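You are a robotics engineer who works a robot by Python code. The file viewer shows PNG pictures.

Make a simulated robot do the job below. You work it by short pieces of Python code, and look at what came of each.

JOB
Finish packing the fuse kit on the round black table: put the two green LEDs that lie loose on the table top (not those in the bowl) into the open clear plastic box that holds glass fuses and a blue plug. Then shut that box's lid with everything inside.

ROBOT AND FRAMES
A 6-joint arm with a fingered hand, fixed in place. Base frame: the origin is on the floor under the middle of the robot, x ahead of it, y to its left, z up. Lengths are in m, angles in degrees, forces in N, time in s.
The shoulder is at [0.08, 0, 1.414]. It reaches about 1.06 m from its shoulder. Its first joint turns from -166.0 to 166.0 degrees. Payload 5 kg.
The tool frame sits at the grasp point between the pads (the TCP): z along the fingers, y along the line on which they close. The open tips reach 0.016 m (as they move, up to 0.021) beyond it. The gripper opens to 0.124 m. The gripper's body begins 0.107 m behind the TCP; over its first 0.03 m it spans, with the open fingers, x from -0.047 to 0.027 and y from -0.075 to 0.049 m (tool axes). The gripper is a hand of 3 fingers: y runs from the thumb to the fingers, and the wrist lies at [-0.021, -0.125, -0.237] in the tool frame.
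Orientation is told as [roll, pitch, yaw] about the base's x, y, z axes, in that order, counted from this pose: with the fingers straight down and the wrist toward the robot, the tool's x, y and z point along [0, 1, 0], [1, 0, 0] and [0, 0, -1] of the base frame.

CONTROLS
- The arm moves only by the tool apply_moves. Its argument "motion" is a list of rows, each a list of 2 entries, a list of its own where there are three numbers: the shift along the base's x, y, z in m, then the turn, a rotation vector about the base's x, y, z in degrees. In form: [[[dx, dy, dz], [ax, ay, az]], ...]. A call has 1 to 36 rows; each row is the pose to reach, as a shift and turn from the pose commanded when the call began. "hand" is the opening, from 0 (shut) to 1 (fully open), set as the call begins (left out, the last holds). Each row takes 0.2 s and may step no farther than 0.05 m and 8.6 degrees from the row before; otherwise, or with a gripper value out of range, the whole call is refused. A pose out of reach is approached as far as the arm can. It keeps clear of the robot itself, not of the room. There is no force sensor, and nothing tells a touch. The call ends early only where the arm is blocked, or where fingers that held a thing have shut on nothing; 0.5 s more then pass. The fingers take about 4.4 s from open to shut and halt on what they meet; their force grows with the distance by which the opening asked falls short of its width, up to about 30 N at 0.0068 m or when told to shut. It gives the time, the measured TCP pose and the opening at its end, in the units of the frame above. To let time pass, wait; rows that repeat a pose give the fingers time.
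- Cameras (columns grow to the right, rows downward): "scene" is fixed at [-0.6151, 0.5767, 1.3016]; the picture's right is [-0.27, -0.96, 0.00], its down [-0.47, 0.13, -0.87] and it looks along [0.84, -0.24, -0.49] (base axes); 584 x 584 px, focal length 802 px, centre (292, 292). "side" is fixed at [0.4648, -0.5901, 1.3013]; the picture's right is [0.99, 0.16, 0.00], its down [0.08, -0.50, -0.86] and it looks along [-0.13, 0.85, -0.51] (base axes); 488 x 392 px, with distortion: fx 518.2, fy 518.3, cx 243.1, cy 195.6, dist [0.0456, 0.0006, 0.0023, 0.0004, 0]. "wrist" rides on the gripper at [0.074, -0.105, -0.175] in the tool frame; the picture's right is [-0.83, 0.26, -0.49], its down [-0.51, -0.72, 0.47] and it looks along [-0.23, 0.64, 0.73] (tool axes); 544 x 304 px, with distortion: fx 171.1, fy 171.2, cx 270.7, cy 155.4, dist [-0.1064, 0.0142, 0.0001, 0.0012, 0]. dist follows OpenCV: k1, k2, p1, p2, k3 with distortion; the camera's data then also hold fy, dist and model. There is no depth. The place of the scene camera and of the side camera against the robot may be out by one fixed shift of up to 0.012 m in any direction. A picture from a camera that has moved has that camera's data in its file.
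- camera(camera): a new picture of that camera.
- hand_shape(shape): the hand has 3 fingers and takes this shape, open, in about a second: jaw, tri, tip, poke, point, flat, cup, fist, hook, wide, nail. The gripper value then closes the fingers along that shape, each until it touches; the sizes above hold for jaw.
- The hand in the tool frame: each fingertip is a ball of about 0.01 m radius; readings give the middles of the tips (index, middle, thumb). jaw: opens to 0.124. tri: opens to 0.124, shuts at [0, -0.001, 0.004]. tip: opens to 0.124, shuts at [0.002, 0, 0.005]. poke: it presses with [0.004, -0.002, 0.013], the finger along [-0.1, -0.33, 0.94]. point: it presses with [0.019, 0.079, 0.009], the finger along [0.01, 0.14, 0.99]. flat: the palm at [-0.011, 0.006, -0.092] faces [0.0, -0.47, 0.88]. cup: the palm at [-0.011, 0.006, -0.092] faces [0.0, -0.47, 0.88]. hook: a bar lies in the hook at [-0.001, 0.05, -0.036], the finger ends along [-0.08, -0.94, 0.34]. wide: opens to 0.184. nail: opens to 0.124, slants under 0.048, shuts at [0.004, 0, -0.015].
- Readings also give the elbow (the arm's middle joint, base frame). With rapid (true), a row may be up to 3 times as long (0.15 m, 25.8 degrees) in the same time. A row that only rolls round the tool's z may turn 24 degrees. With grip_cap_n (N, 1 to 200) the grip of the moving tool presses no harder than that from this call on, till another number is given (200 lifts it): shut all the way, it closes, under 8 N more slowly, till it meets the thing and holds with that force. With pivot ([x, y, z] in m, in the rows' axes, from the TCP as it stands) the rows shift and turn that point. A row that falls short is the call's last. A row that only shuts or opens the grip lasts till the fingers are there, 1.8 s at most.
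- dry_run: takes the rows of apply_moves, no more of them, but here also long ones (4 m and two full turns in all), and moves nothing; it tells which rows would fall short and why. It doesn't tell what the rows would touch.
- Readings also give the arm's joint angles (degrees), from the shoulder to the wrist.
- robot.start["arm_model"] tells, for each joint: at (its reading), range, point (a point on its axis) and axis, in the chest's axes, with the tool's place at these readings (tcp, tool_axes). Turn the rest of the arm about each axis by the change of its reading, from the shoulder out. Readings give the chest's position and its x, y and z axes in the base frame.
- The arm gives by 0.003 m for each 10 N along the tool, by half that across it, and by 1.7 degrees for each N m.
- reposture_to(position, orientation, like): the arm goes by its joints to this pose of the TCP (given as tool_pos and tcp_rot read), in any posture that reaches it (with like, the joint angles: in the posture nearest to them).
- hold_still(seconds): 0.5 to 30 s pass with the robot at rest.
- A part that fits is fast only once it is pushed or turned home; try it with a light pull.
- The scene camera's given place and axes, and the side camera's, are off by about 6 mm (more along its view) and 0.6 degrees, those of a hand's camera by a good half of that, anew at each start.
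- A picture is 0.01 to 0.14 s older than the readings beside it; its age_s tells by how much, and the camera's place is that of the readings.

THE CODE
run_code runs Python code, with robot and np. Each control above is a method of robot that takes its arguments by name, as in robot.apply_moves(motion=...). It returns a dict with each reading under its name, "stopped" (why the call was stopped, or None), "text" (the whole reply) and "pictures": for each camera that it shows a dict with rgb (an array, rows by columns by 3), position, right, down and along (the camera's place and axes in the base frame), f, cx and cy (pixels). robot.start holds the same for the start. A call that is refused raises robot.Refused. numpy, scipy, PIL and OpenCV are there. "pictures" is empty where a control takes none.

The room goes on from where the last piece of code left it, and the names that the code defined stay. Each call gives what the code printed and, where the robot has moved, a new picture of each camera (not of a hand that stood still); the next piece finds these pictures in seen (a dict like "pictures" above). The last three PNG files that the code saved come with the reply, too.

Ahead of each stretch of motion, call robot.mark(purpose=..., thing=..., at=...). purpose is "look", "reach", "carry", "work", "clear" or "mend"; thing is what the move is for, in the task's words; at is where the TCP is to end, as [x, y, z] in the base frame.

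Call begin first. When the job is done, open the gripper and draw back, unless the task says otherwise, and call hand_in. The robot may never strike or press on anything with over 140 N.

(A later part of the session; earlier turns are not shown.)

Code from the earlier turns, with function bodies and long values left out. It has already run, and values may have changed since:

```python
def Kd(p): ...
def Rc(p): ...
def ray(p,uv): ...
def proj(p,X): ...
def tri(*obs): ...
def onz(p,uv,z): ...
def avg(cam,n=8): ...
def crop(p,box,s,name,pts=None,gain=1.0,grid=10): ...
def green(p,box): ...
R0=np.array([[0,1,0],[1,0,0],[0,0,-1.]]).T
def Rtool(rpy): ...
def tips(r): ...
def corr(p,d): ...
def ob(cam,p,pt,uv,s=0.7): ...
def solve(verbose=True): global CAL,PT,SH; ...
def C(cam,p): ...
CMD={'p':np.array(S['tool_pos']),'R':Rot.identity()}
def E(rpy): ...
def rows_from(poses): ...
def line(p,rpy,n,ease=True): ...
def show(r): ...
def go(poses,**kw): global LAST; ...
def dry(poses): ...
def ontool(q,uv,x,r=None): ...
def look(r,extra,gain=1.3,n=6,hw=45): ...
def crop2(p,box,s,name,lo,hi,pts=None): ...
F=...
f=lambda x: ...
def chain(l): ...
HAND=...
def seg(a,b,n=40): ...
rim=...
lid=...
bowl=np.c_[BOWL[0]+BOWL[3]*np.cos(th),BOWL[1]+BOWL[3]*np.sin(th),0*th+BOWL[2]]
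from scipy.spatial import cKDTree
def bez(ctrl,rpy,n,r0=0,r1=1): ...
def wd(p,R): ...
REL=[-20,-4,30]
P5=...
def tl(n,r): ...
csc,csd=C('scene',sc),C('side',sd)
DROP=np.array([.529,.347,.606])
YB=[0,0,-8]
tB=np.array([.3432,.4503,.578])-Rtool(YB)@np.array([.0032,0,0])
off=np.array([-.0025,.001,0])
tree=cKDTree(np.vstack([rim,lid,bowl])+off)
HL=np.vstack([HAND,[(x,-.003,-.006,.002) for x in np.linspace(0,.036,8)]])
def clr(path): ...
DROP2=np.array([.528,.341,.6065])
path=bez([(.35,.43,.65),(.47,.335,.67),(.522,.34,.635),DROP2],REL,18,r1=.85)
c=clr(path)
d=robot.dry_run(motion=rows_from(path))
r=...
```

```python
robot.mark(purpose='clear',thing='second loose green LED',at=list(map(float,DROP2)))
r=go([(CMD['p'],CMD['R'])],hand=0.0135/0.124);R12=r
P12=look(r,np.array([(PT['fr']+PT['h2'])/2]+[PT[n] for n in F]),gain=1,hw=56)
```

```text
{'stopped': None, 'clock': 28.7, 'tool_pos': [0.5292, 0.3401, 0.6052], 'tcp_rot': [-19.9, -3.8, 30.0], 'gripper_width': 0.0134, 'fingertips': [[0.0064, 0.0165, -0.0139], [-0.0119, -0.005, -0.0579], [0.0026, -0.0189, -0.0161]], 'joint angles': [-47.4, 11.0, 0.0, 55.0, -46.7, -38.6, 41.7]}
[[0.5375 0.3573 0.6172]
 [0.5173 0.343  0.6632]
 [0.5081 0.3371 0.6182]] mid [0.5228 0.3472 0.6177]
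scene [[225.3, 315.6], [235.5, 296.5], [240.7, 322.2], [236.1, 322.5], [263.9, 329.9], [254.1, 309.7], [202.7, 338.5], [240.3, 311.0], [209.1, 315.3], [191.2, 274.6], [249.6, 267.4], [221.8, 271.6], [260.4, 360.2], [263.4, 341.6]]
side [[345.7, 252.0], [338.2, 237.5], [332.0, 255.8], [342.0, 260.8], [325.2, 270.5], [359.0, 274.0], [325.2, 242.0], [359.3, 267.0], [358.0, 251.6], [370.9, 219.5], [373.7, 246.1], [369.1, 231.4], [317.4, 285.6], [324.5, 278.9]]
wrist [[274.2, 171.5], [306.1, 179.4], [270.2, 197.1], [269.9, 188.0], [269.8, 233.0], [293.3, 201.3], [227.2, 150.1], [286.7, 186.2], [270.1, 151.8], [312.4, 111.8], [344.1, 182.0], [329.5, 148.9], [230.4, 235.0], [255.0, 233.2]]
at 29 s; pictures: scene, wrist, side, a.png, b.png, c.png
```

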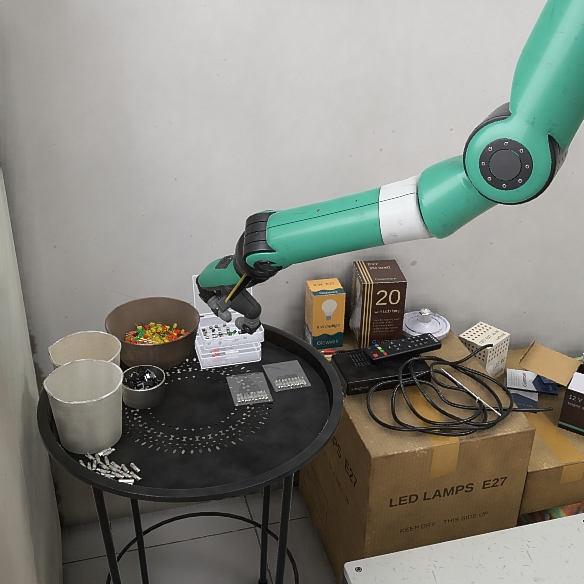

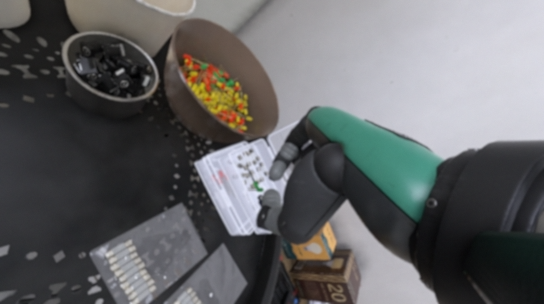

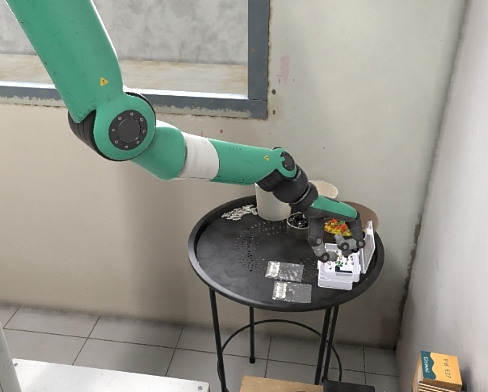

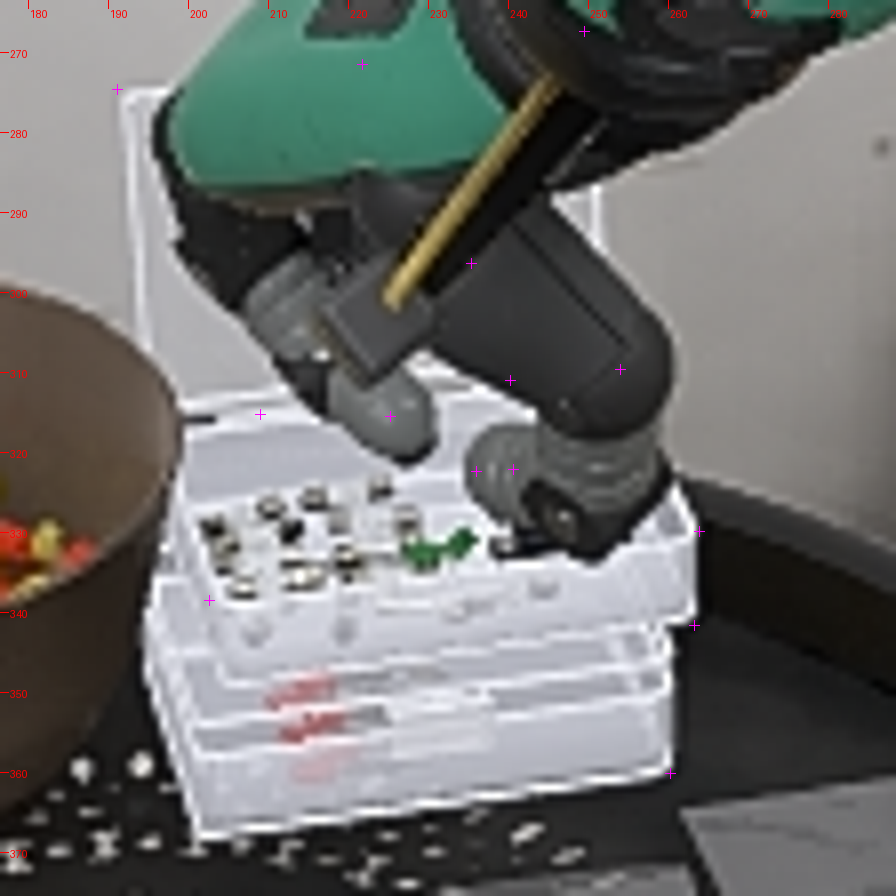

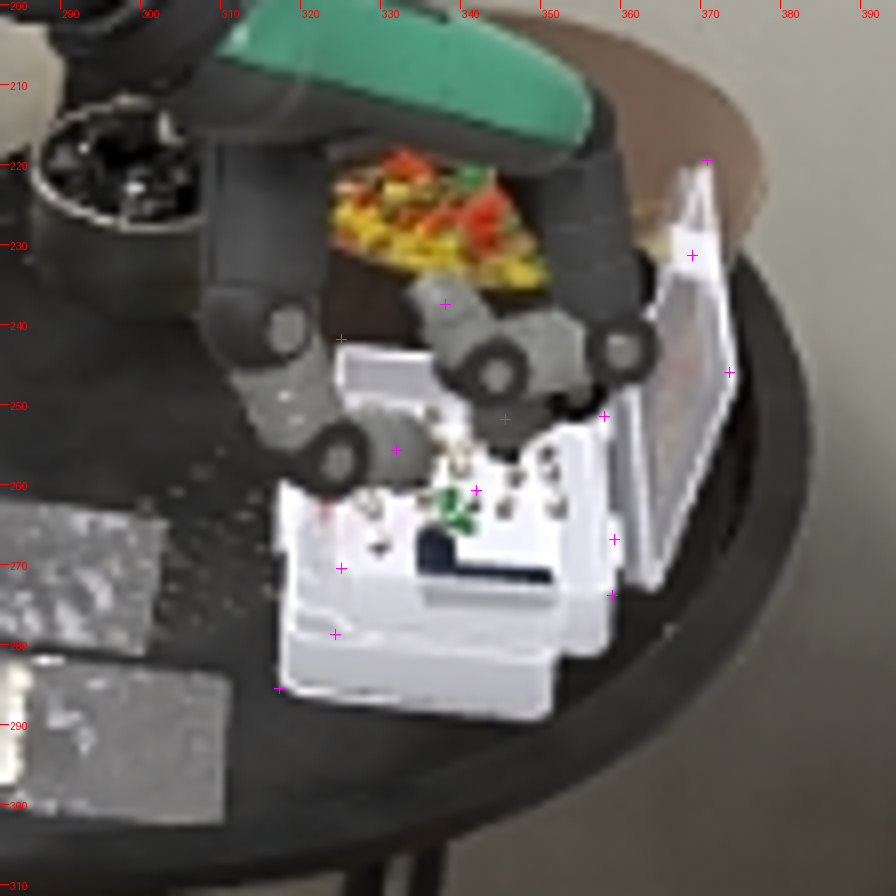

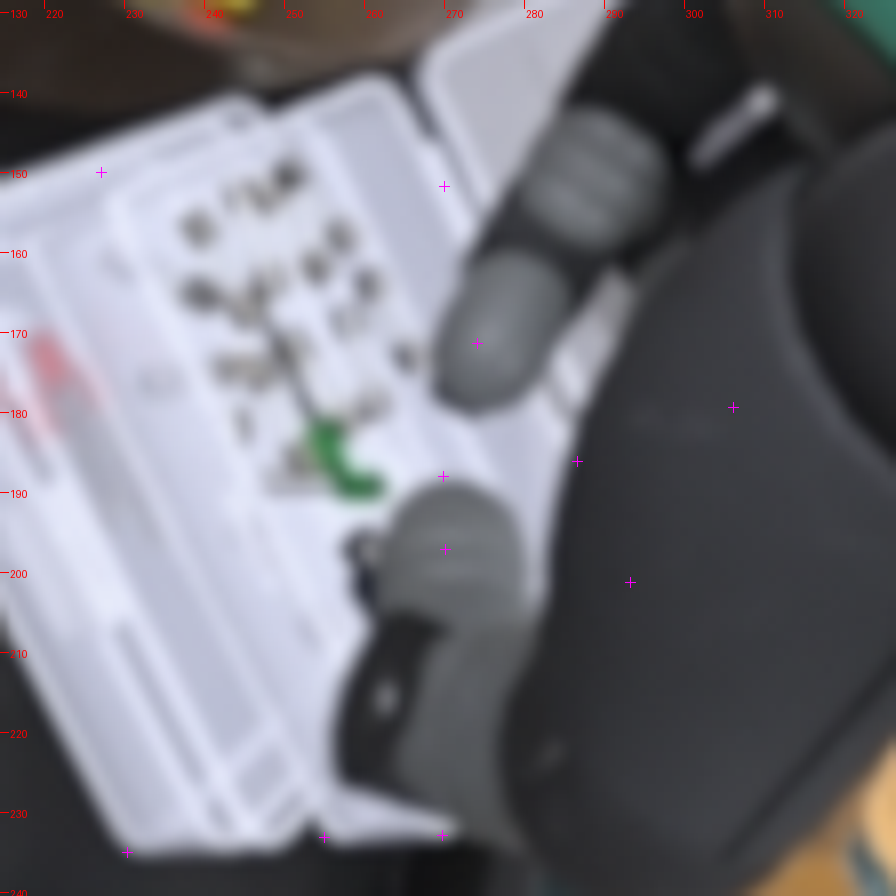

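```python
HL=HAND
YL=[0,0,15]
robot.mark(purpose='reach',thing="the box's lid",at=[0.603,0.348,0.67])
path=bez([(.505,.338,.67),(.52,.345,.735),(.602,.348,.715)],YL,13,r0=.2)
c=clr(path);print(c)
d=robot.dry_run(motion=rows_from(path+[(np.array([.605,.348,.66]),E(YL))]));print(d['text'])
if 'every row is in reach' in d['text'] and c.min()>.003:
    r=go(path)
    r=robot.hand_shape(shape='poke');show(r);R13=r
    P13=look(r,np.array([(PT['fr']+PT['h2'])/2]+[PT[n] for n in F]),gain=1,hw=64)
    crop(P13['side'],(305,160,405,295),8,'b.png',proj(csd,tips(r)))
    crop(P13['scene'],(185,250,275,370),9,'a.png',proj(csc,tips(r)))
```

```text
[0.0076 0.0098 0.0102 0.0132 0.0211 0.0277 0.0342 0.0393 0.0413 0.0441
 0.0433 0.0417 0.0414]
every row is in reach
fingertips at the last pose, as now bent (base frame): [[0.62, 0.358, 0.674], [0.603, 0.335, 0.718], [0.587, 0.346, 0.676]]
{'stopped': None, 'clock': 31.8, 'tool_pos': [0.6038, 0.3476, 0.715], 'tcp_rot': [0.1, -0.1, 15.0], 'gripper_width': 0.0136, 'fingertips': [[0.0064, 0.0165, -0.0139], [-0.0126, -0.0053, -0.0577], [0.0026, -0.0189, -0.0161]], 'joint angles': [-35.9, 13.9, 0.0, 71.6, -16.0, -51.4, 27.1]}
{'stopped': None, 'clock': 33.4, 'tool_pos': [0.6041, 0.3477, 0.715], 'tcp_rot': [0.0, -0.2, 15.1], 'gripper_width': 0.0, 'fingertips': [[0.0031, 0.0098, 0.0058], [-0.0133, -0.0035, -0.0495], [0.0149, -0.0025, -0.045]], 'joint angles': [-35.9, 13.9, 0.0, 71.6, -16.1, -51.4, 27.1]}
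[[0.6128 0.3533 0.7092]
 [0.604  0.3339 0.7645]
 [0.5977 0.3614 0.76  ]] mid [0.6052 0.3573 0.7346]
scene [[217.5, 247.5], [228.8, 218.9], [213.5, 224.4], [236.1, 322.5], [263.9, 329.9], [254.1, 309.7], [202.7, 338.5], [240.3, 311.0], [209.1, 315.3], [191.2, 274.6], [249.6, 267.4], [221.8, 271.6], [260.4, 360.2], [263.4, 341.6]]
side [[387.2, 220.7], [387.3, 202.3], [382.7, 197.1], [342.0, 260.8], [325.2, 270.5], [359.0, 274.0], [325.2, 242.0], [359.3, 267.0], [358.0, 251.6], [370.9, 219.5], [373.7, 246.1], [369.1, 231.4], [317.4, 285.6], [324.5, 278.9]]
wrist [[268.1, 181.6], [303.3, 180.6], [279.2, 168.5], [214.8, 248.2], [220.7, 287.3], [247.2, 244.7], [161.8, 241.5], [236.5, 234.6], [210.3, 212.8], [218.8, 177.7], [274.9, 226.4], [245.4, 206.4], [202.9, 287.1], [216.3, 284.7]]
at 33 s; pictures: scene, wrist, side, c.png, b.png, a.png
```

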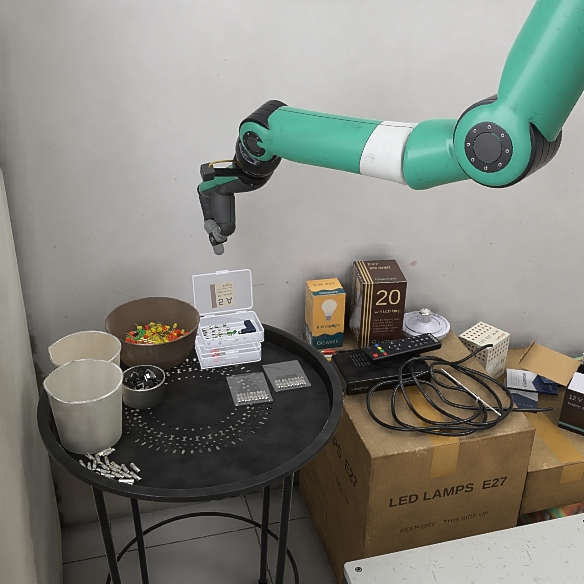

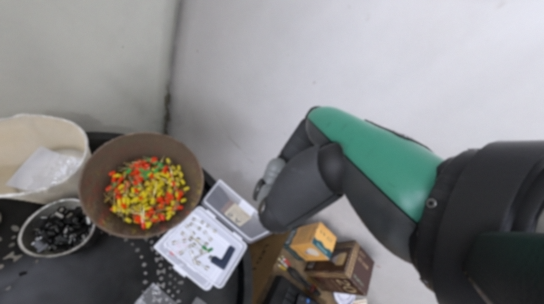

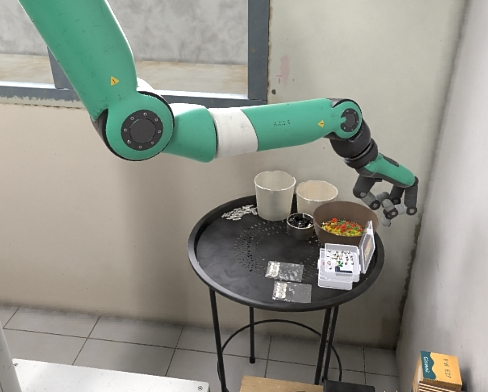

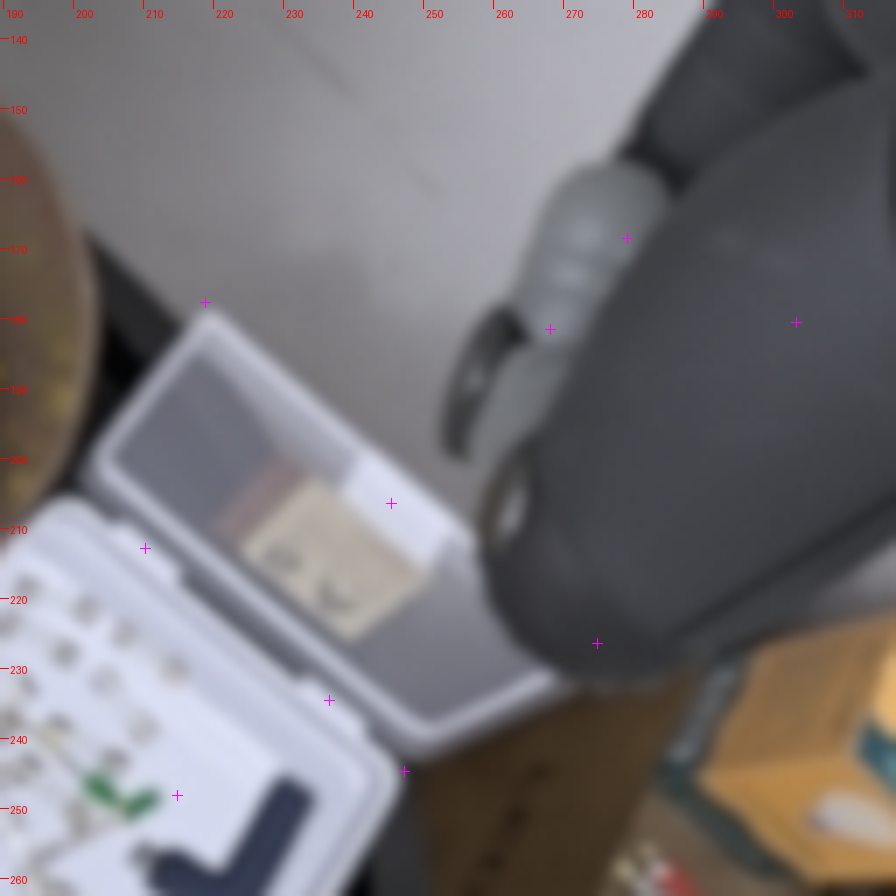

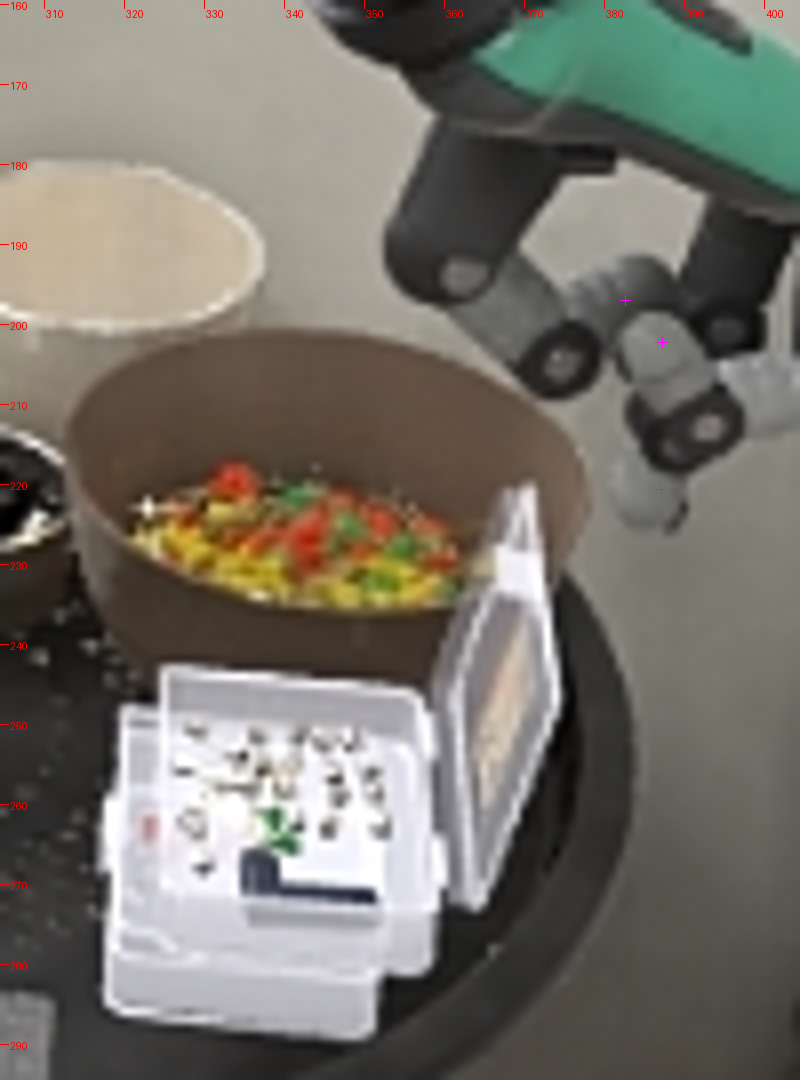

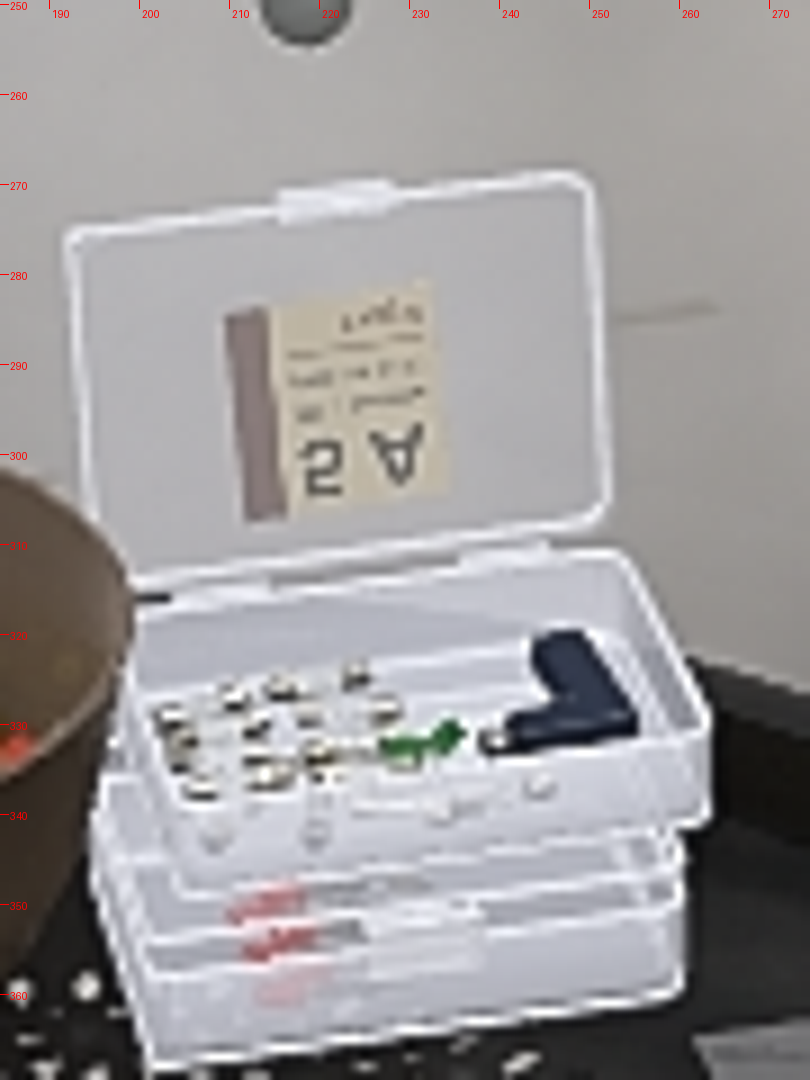

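```python
w=avg('wrist',12);s2=avg('side',4);c2=avg('scene',4)
crop2(w,(140,190,260,298),9,'a.png',60,240)
crop(s2,(345,175,425,245),10,'b.png',proj(csd,tips(R13)))
crop(c2,(195,215,245,280),10,'c.png',proj(csc,tips(R13)))
cw=C('wrist',w)
print('LED1',tri((csc,(229,332.5)),(csd,(338,262)),(cw,(204,247.3))))
print('LED2',tri((csc,(234,331.3)),(csd,(340,265)),(cw,(209.5,249.3))))
```

```text
LED1 (array([0.5236, 0.3533, 0.5912]), [0.001, 0.0005, 0.001])
LED2 (array([0.5273, 0.3442, 0.5901]), [0.0007, 0.0003, 0.0008])
at 33 s; pictures: a.png, b.png, c.png
```

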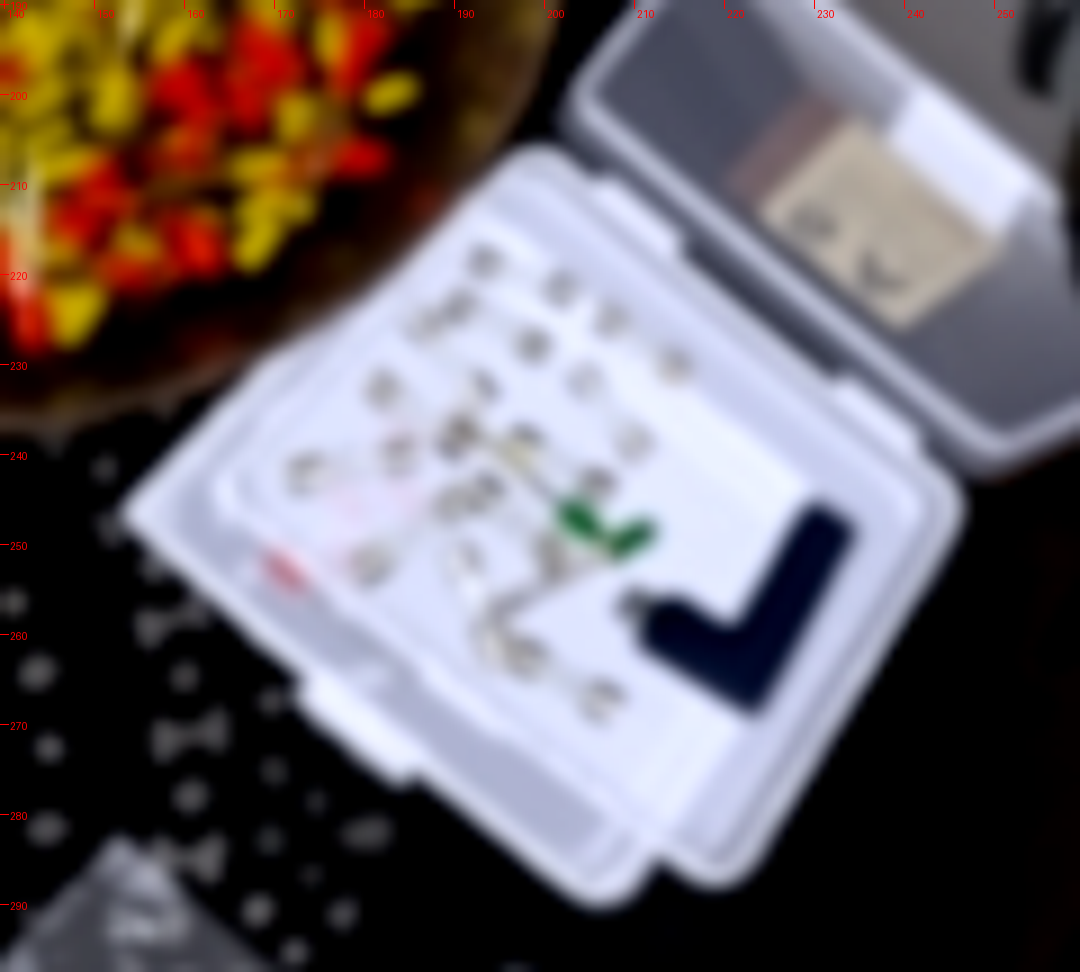

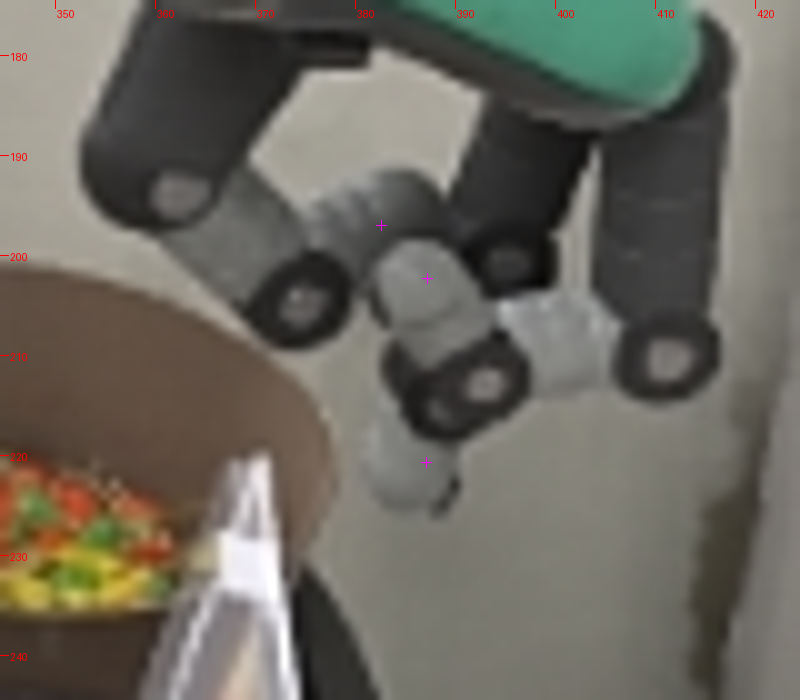

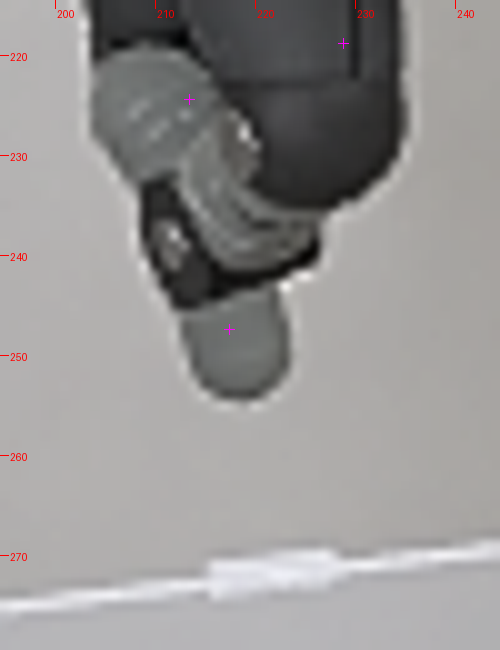

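```python
r=go(line([.600,.348,.667],YL,6));R14=r
P14=look(r,np.array([(PT['fr']+PT['h2'])/2]+[PT[n] for n in F]),gain=1,hw=56)
```

```text
{'stopped': None, 'clock': 35.0, 'tool_pos': [0.6005, 0.3472, 0.6653], 'tcp_rot': [0.0, -0.1, 15.0], 'gripper_width': 0.0, 'fingertips': [[0.0042, 0.001, 0.0035], [-0.0124, -0.0039, -0.0557], [0.0092, -0.0048, -0.0503]], 'joint angles': [-36.0, 15.7, 0.0, 61.4, -18.4, -43.4, 30.7]}
[[0.6004 0.3515 0.6618]
 [0.5998 0.3342 0.721 ]
 [0.5934 0.3548 0.7156]] mid [0.5969 0.3532 0.6887]
scene [[220.6, 275.1], [229.7, 243.3], [218.6, 249.0], [236.1, 322.5], [263.9, 329.9], [254.1, 309.7], [202.7, 338.5], [240.3, 311.0], [209.1, 315.3], [191.2, 274.6], [249.6, 267.4], [221.8, 271.6], [260.4, 360.2], [263.4, 341.6]]
side [[378.1, 239.5], [382.2, 220.4], [377.9, 216.9], [342.0, 260.8], [325.2, 270.5], [359.0, 274.0], [325.2, 242.0], [359.3, 267.0], [358.0, 251.6], [370.9, 219.5], [373.7, 246.1], [369.1, 231.4], [317.4, 285.6], [324.5, 278.9]]
wrist [[266.7, 188.8], [306.9, 181.3], [286.5, 173.9], [225.7, 246.6], [233.5, 292.6], [262.2, 242.3], [163.3, 238.6], [249.9, 230.7], [219.7, 205.6], [232.1, 161.8], [298.1, 219.8], [264.2, 195.7], [211.0, 292.0], [227.3, 289.2]]
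at 35 s; pictures: scene, wrist, side, a.png, b.png, c.png
```

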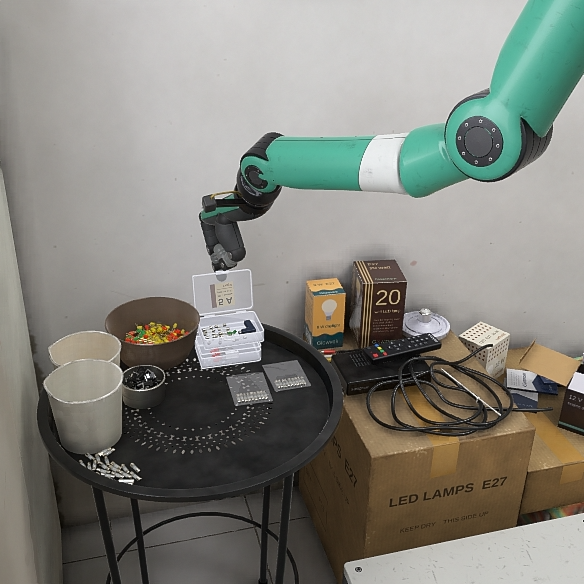

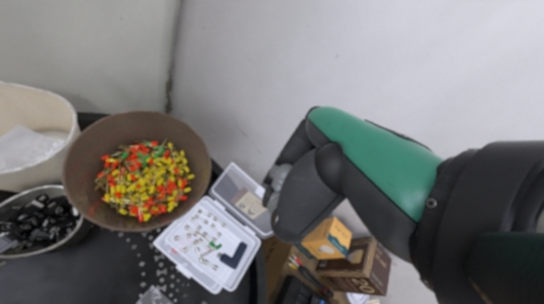

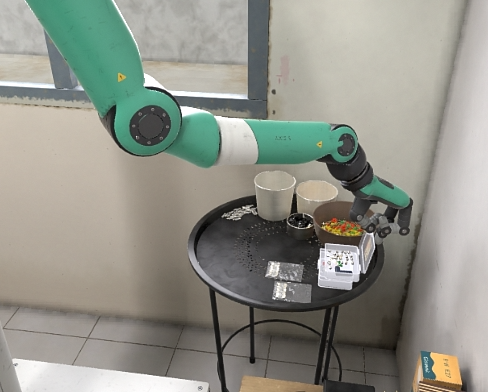

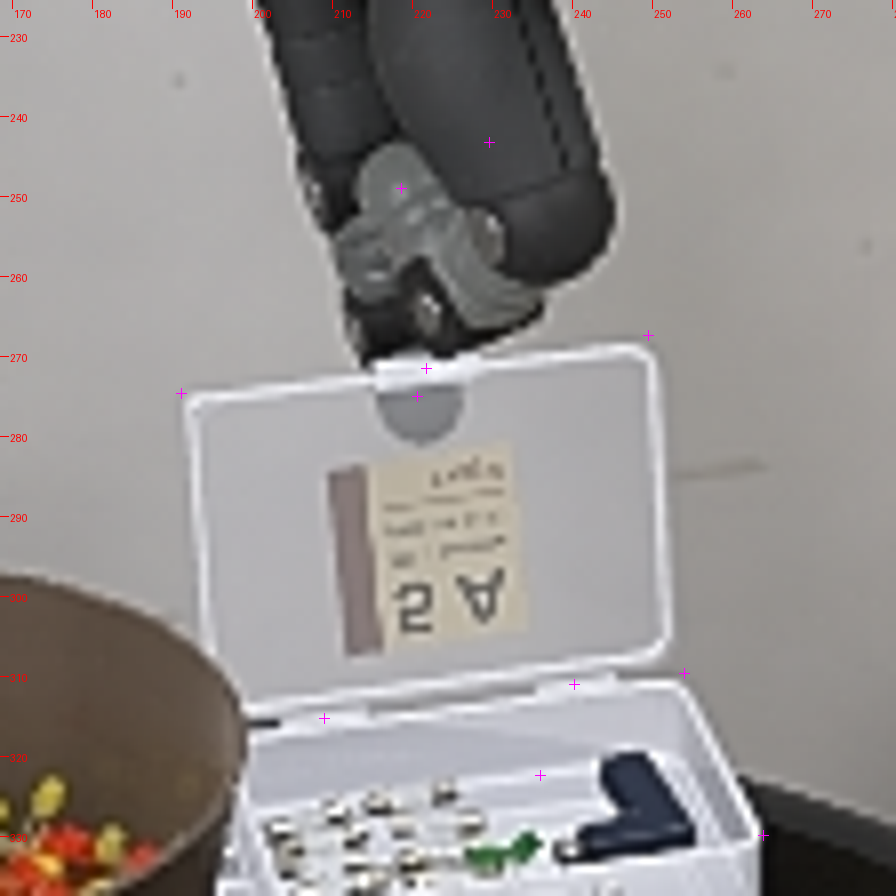

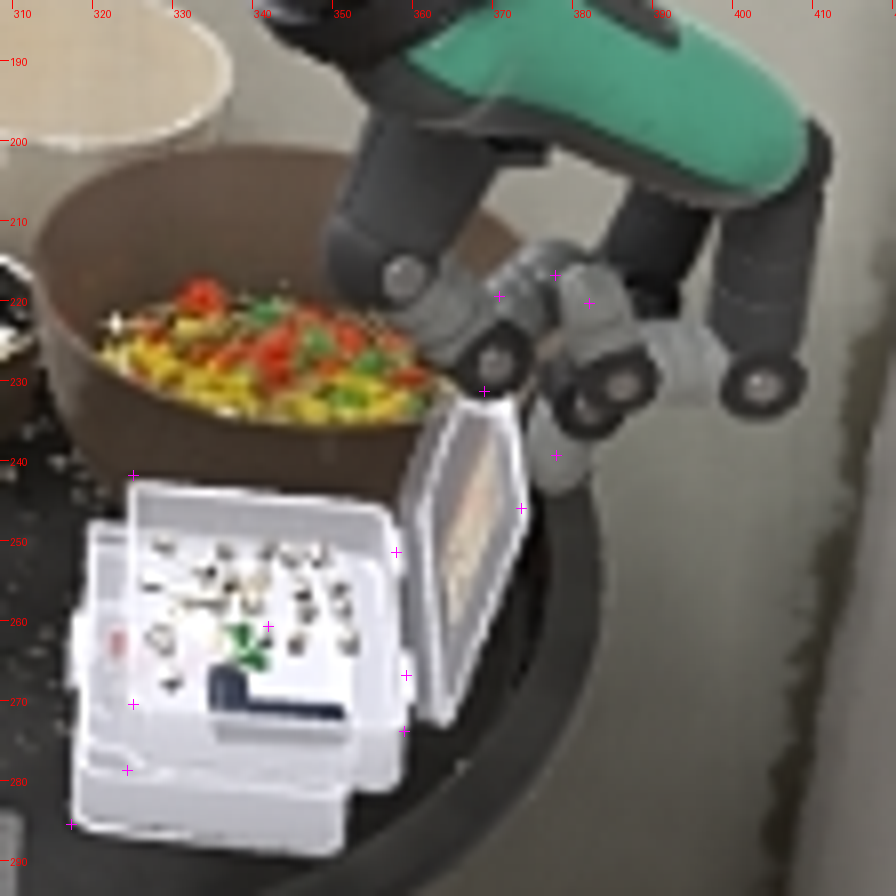

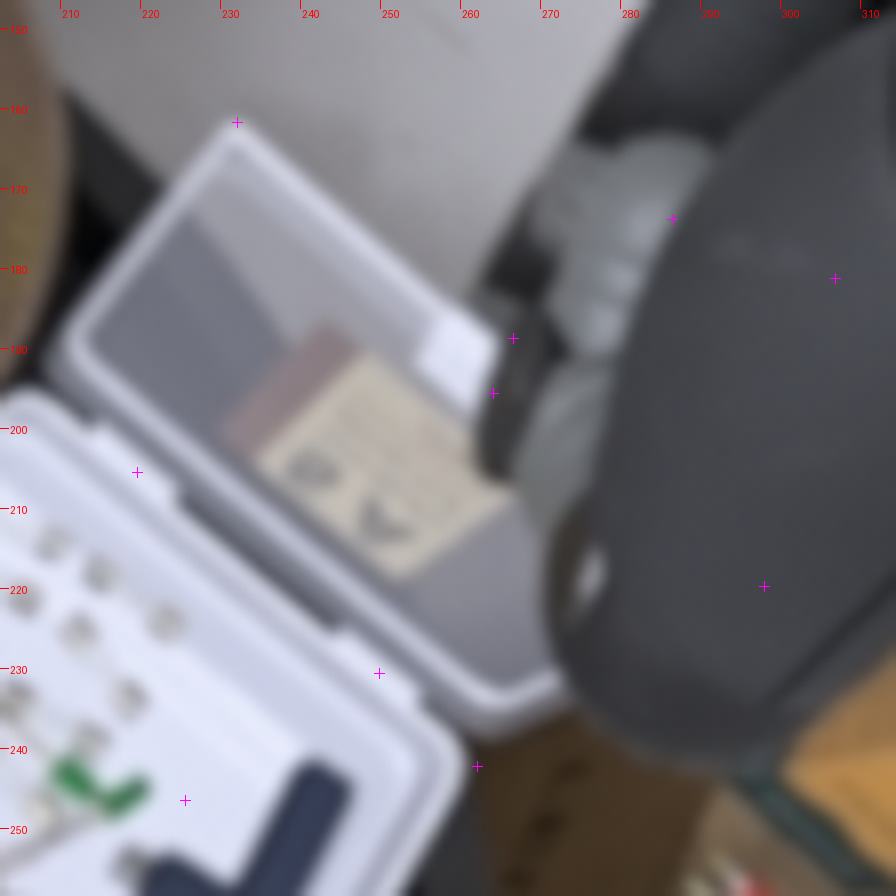

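```python
HX,HZ=.5663,.605
TO=Rtool(YL)@np.array([.0042,.001,.0035])
def arc(th,s=.062,n=.016):
    t=np.radians(th)
    return (np.array([HX-s*np.cos(t)+n*np.sin(t),.3525,HZ+s*np.sin(t)+n*np.cos(t)])-TO,E(YL))
robot.mark(purpose='work',thing="the box's lid",at=list(map(float,arc(0)[0])))
path=[arc(t) for t in (104,100,95,89,82,75,68,61,55,50)]
print(CMD['p'],path[0][0])
r=go(path);R15=r
FP=np.array([(PT['fr']+PT['h2'])/2]+[PT[n] for n in F])
P15=look(r,FP,gain=1,hw=64)
```

```text
[0.6   0.348 0.667] [0.596945   0.34818429 0.66478758]
{'stopped': None, 'clock': 37.4, 'tool_pos': [0.5378, 0.3482, 0.6655], 'tcp_rot': [0.0, -0.1, 15.0], 'gripper_width': 0.0, 'fingertips': [[0.0042, 0.001, 0.0035], [-0.0124, -0.0039, -0.0557], [0.0092, -0.0048, -0.0503]], 'joint angles': [-40.7, 8.0, 0.0, 71.7, -20.9, -47.3, 35.4]}
[[0.5377 0.3525 0.662 ]
 [0.5371 0.3352 0.7212]
 [0.5307 0.3558 0.7158]] mid [0.5342 0.3542 0.6889]
scene [[227.4, 292.0], [236.9, 259.3], [225.4, 265.3], [236.1, 322.5], [263.9, 329.9], [254.1, 309.7], [202.7, 338.5], [240.3, 311.0], [209.1, 315.3], [191.2, 274.6], [249.6, 267.4], [221.8, 271.6], [260.4, 360.2], [263.4, 341.6]]
side [[347.9, 236.3], [350.7, 217.4], [347.1, 214.0], [342.0, 260.8], [325.2, 270.5], [359.0, 274.0], [325.2, 242.0], [359.3, 267.0], [358.0, 251.6], [370.9, 219.5], [373.7, 246.1], [369.1, 231.4], [317.4, 285.6], [324.5, 278.9]]
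wrist [[264.7, 189.7], [304.7, 182.5], [284.2, 175.0], [250.4, 210.7], [258.4, 248.6], [279.9, 209.9], [199.9, 200.5], [269.4, 199.6], [243.8, 177.4], [259.0, 135.9], [312.8, 184.9], [285.7, 163.4], [235.5, 253.7], [251.2, 248.8]]
at 37 s; pictures: scene, wrist, side, a.png, b.png, c.png
```

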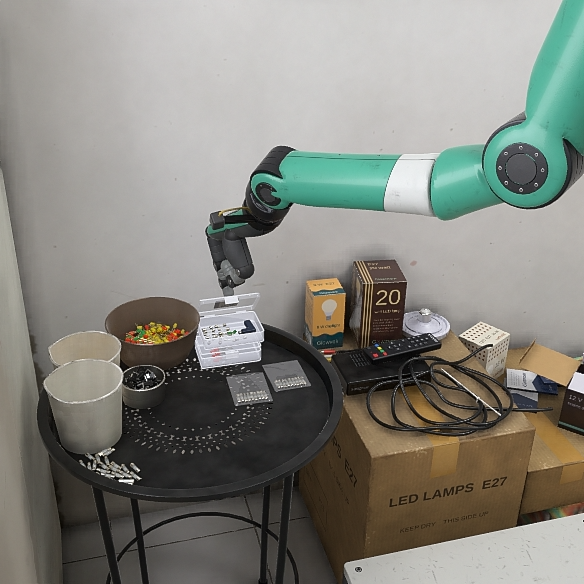

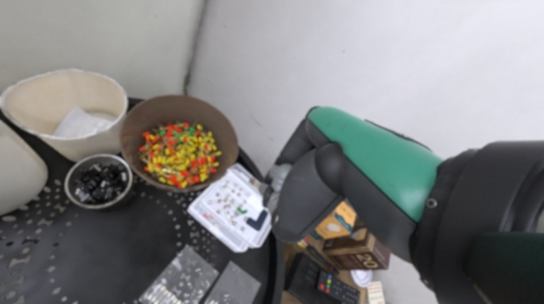

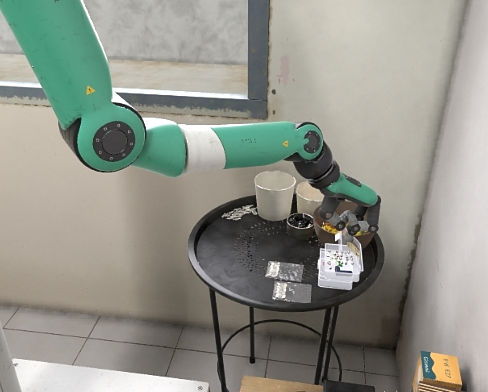

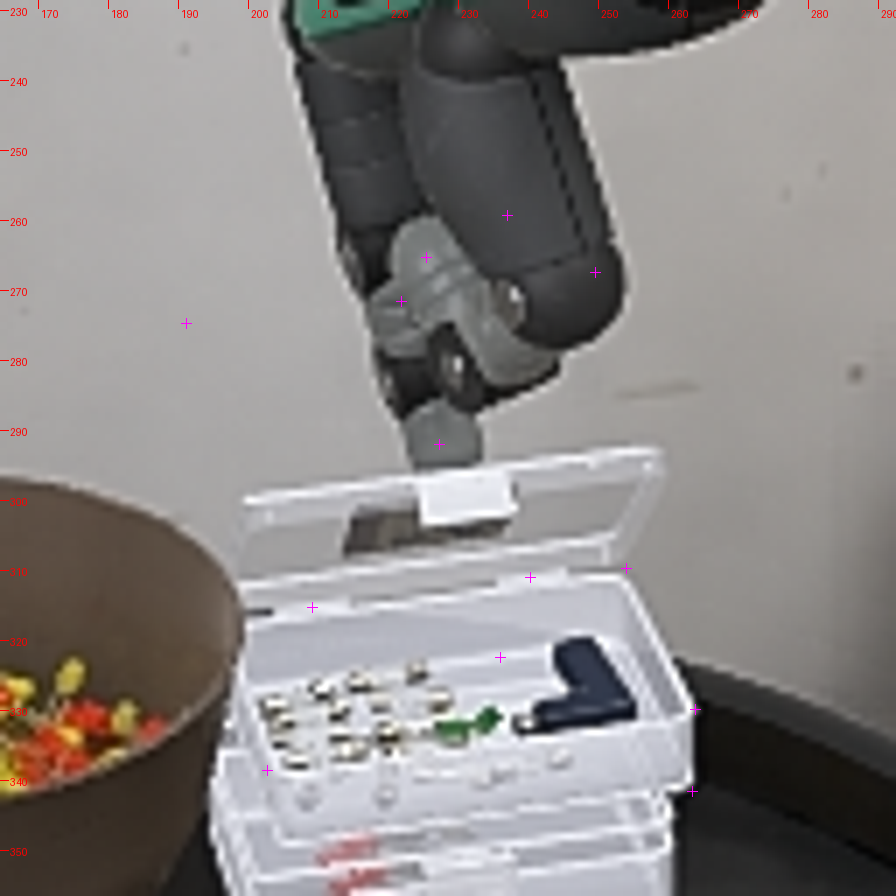

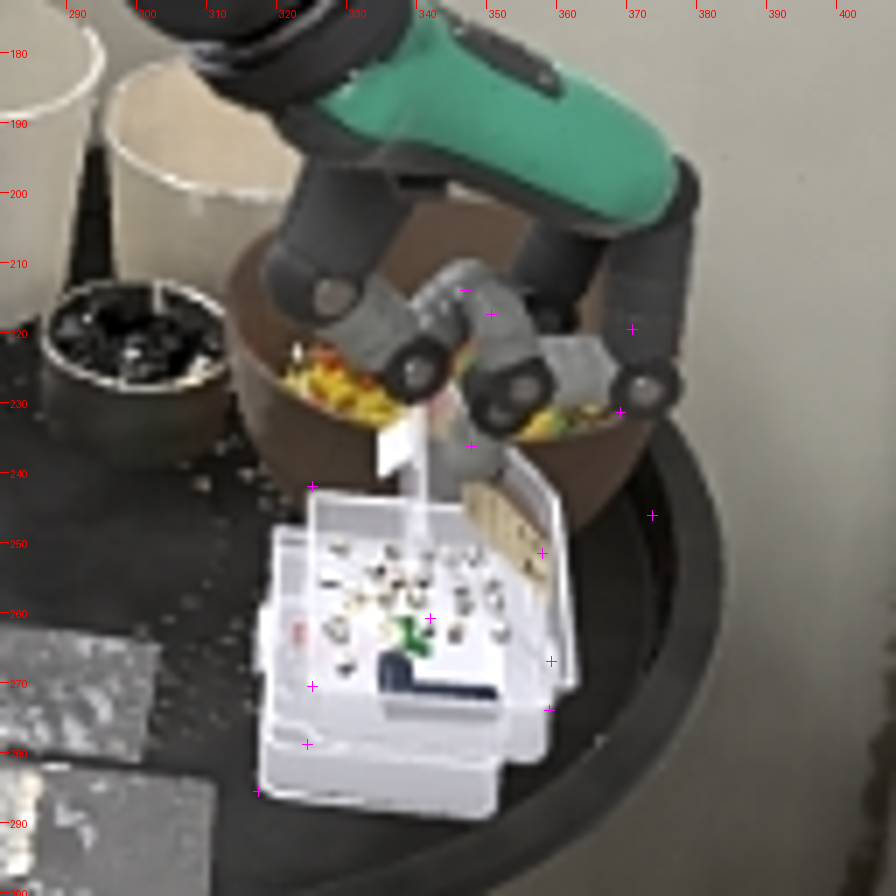

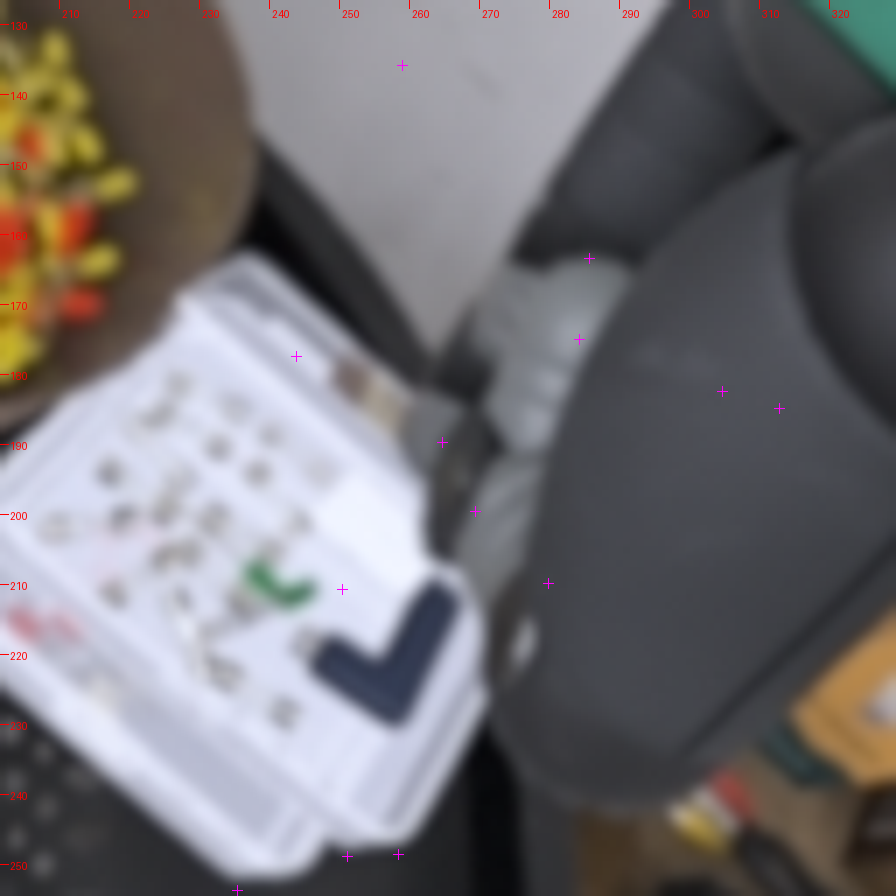

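```python
crop(P5['wrist'],(160,25,300,170),7,'a.png',gain=1.7)
crop(P13['wrist'],(70,125,215,250),7,'b.png',gain=1.7)
print(C('wrist',P5['wrist'])['position'],C('wrist',P13['wrist'])['position'],C('wrist',P15['wrist'])['position'])
```

```text
[0.36260744 0.397785   0.75544463] [0.4824408  0.38761158 0.89015712] [0.42024107 0.38931268 0.84206529]
at 37 s; pictures: a.png, b.png
```

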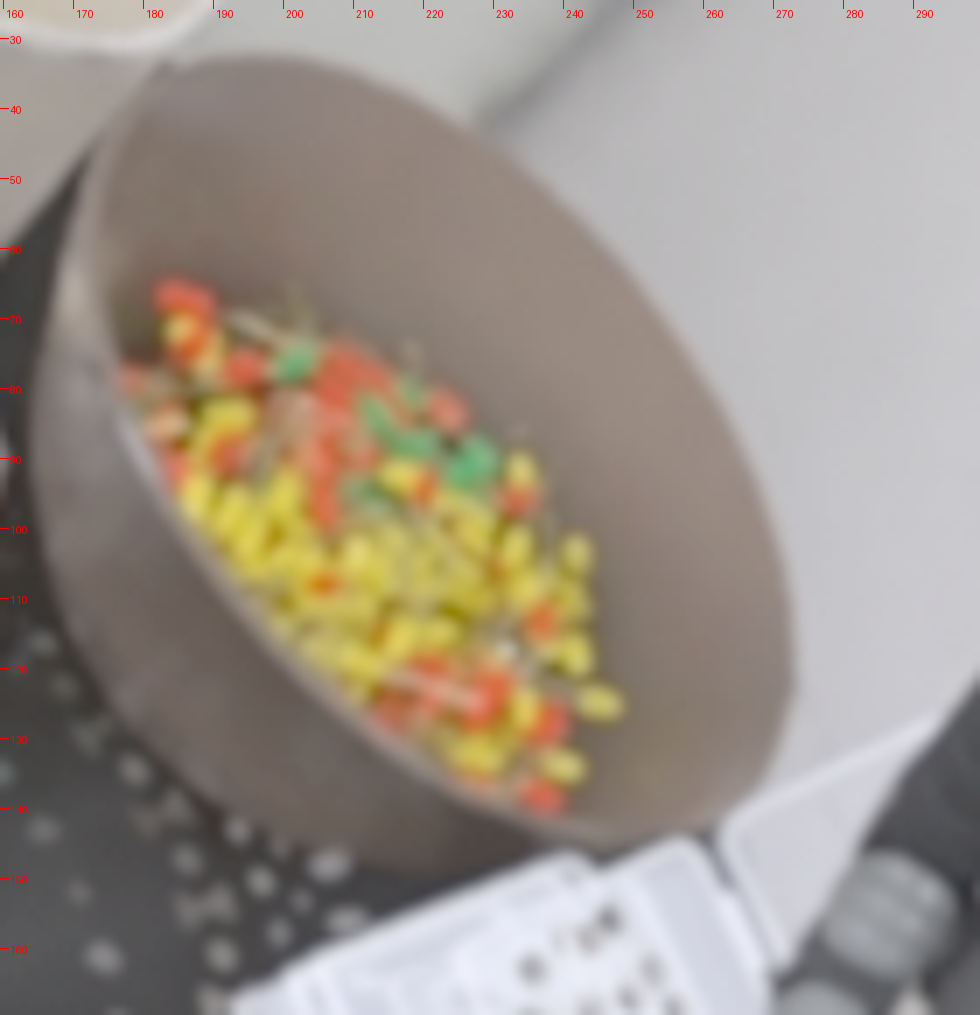

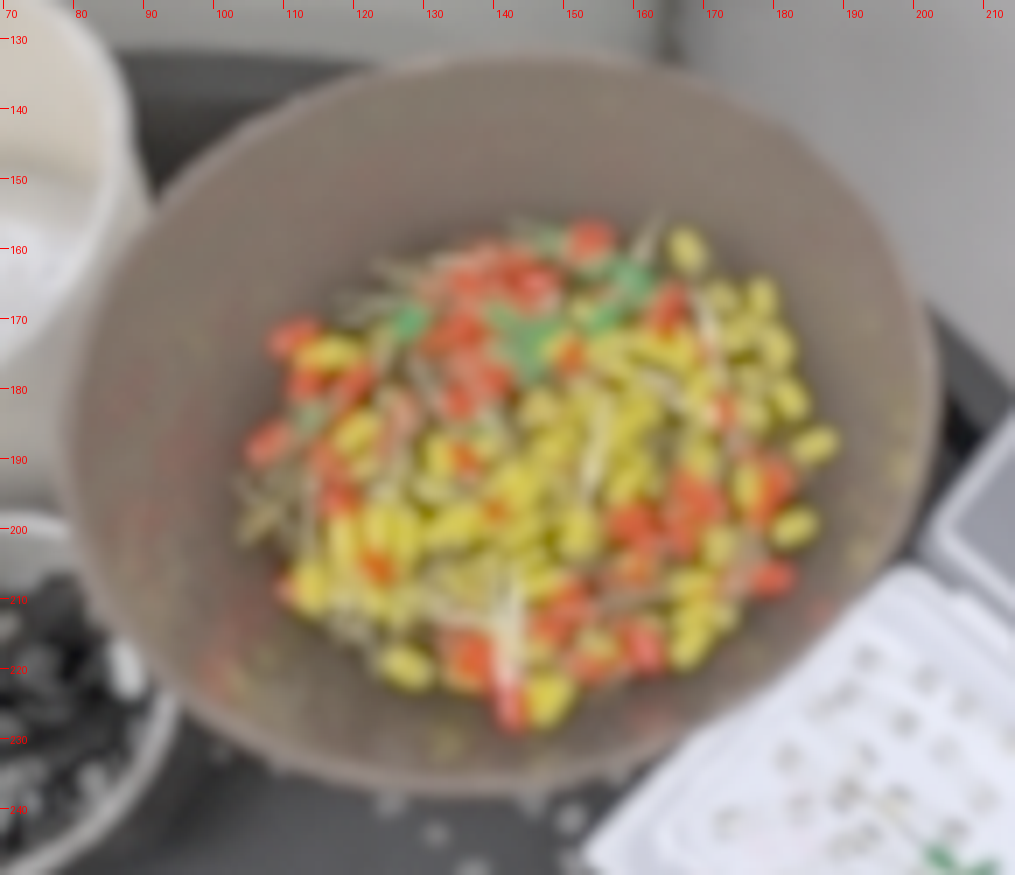

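```python
r=go([arc(t,s=.063) for t in (47,42,36,30,24,18,13,9,5.5,3)]);R16=r
print(CMD['p'])
P16=look(r,FP,gain=1,hw=50)
```

```text
{'stopped': None, 'clock': 39.8, 'tool_pos': [0.5038, 0.3483, 0.6287], 'tcp_rot': [0.1, -0.2, 15.0], 'gripper_width': 0.0, 'fingertips': [[0.0042, 0.001, 0.0035], [-0.0124, -0.0039, -0.0557], [0.0092, -0.0048, -0.0503]], 'joint angles': [-43.8, 6.2, 0.0, 67.8, -25.2, -43.2, 42.6]}
[0.50434483 0.34818429 0.62777524]
[[0.5037 0.3526 0.6252]
 [0.5031 0.3352 0.6844]
 [0.4966 0.3558 0.679 ]] mid [0.5002 0.3542 0.6521]
scene [[232.0, 321.1], [241.8, 288.7], [230.2, 294.9], [236.1, 322.5], [263.9, 329.9], [254.1, 309.7], [202.7, 338.5], [240.3, 311.0], [209.1, 315.3], [191.2, 274.6], [249.6, 267.4], [221.8, 271.6], [260.4, 360.2], [263.4, 341.6]]
side [[330.4, 248.8], [332.3, 230.7], [329.1, 227.2], [342.0, 260.8], [325.2, 270.5], [359.0, 274.0], [325.2, 242.0], [359.3, 267.0], [358.0, 251.6], [370.9, 219.5], [373.7, 246.1], [369.1, 231.4], [317.4, 285.6], [324.5, 278.9]]
wrist [[266.4, 188.3], [306.7, 180.8], [286.2, 173.3], [275.0, 185.6], [285.0, 223.0], [302.6, 187.0], [225.5, 172.4], [292.1, 176.4], [266.4, 153.4], [285.6, 107.3], [339.2, 157.6], [313.0, 134.6], [258.3, 231.8], [275.7, 225.3]]
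at 40 s; pictures: scene, wrist, side, a.png, b.png, c.png
```

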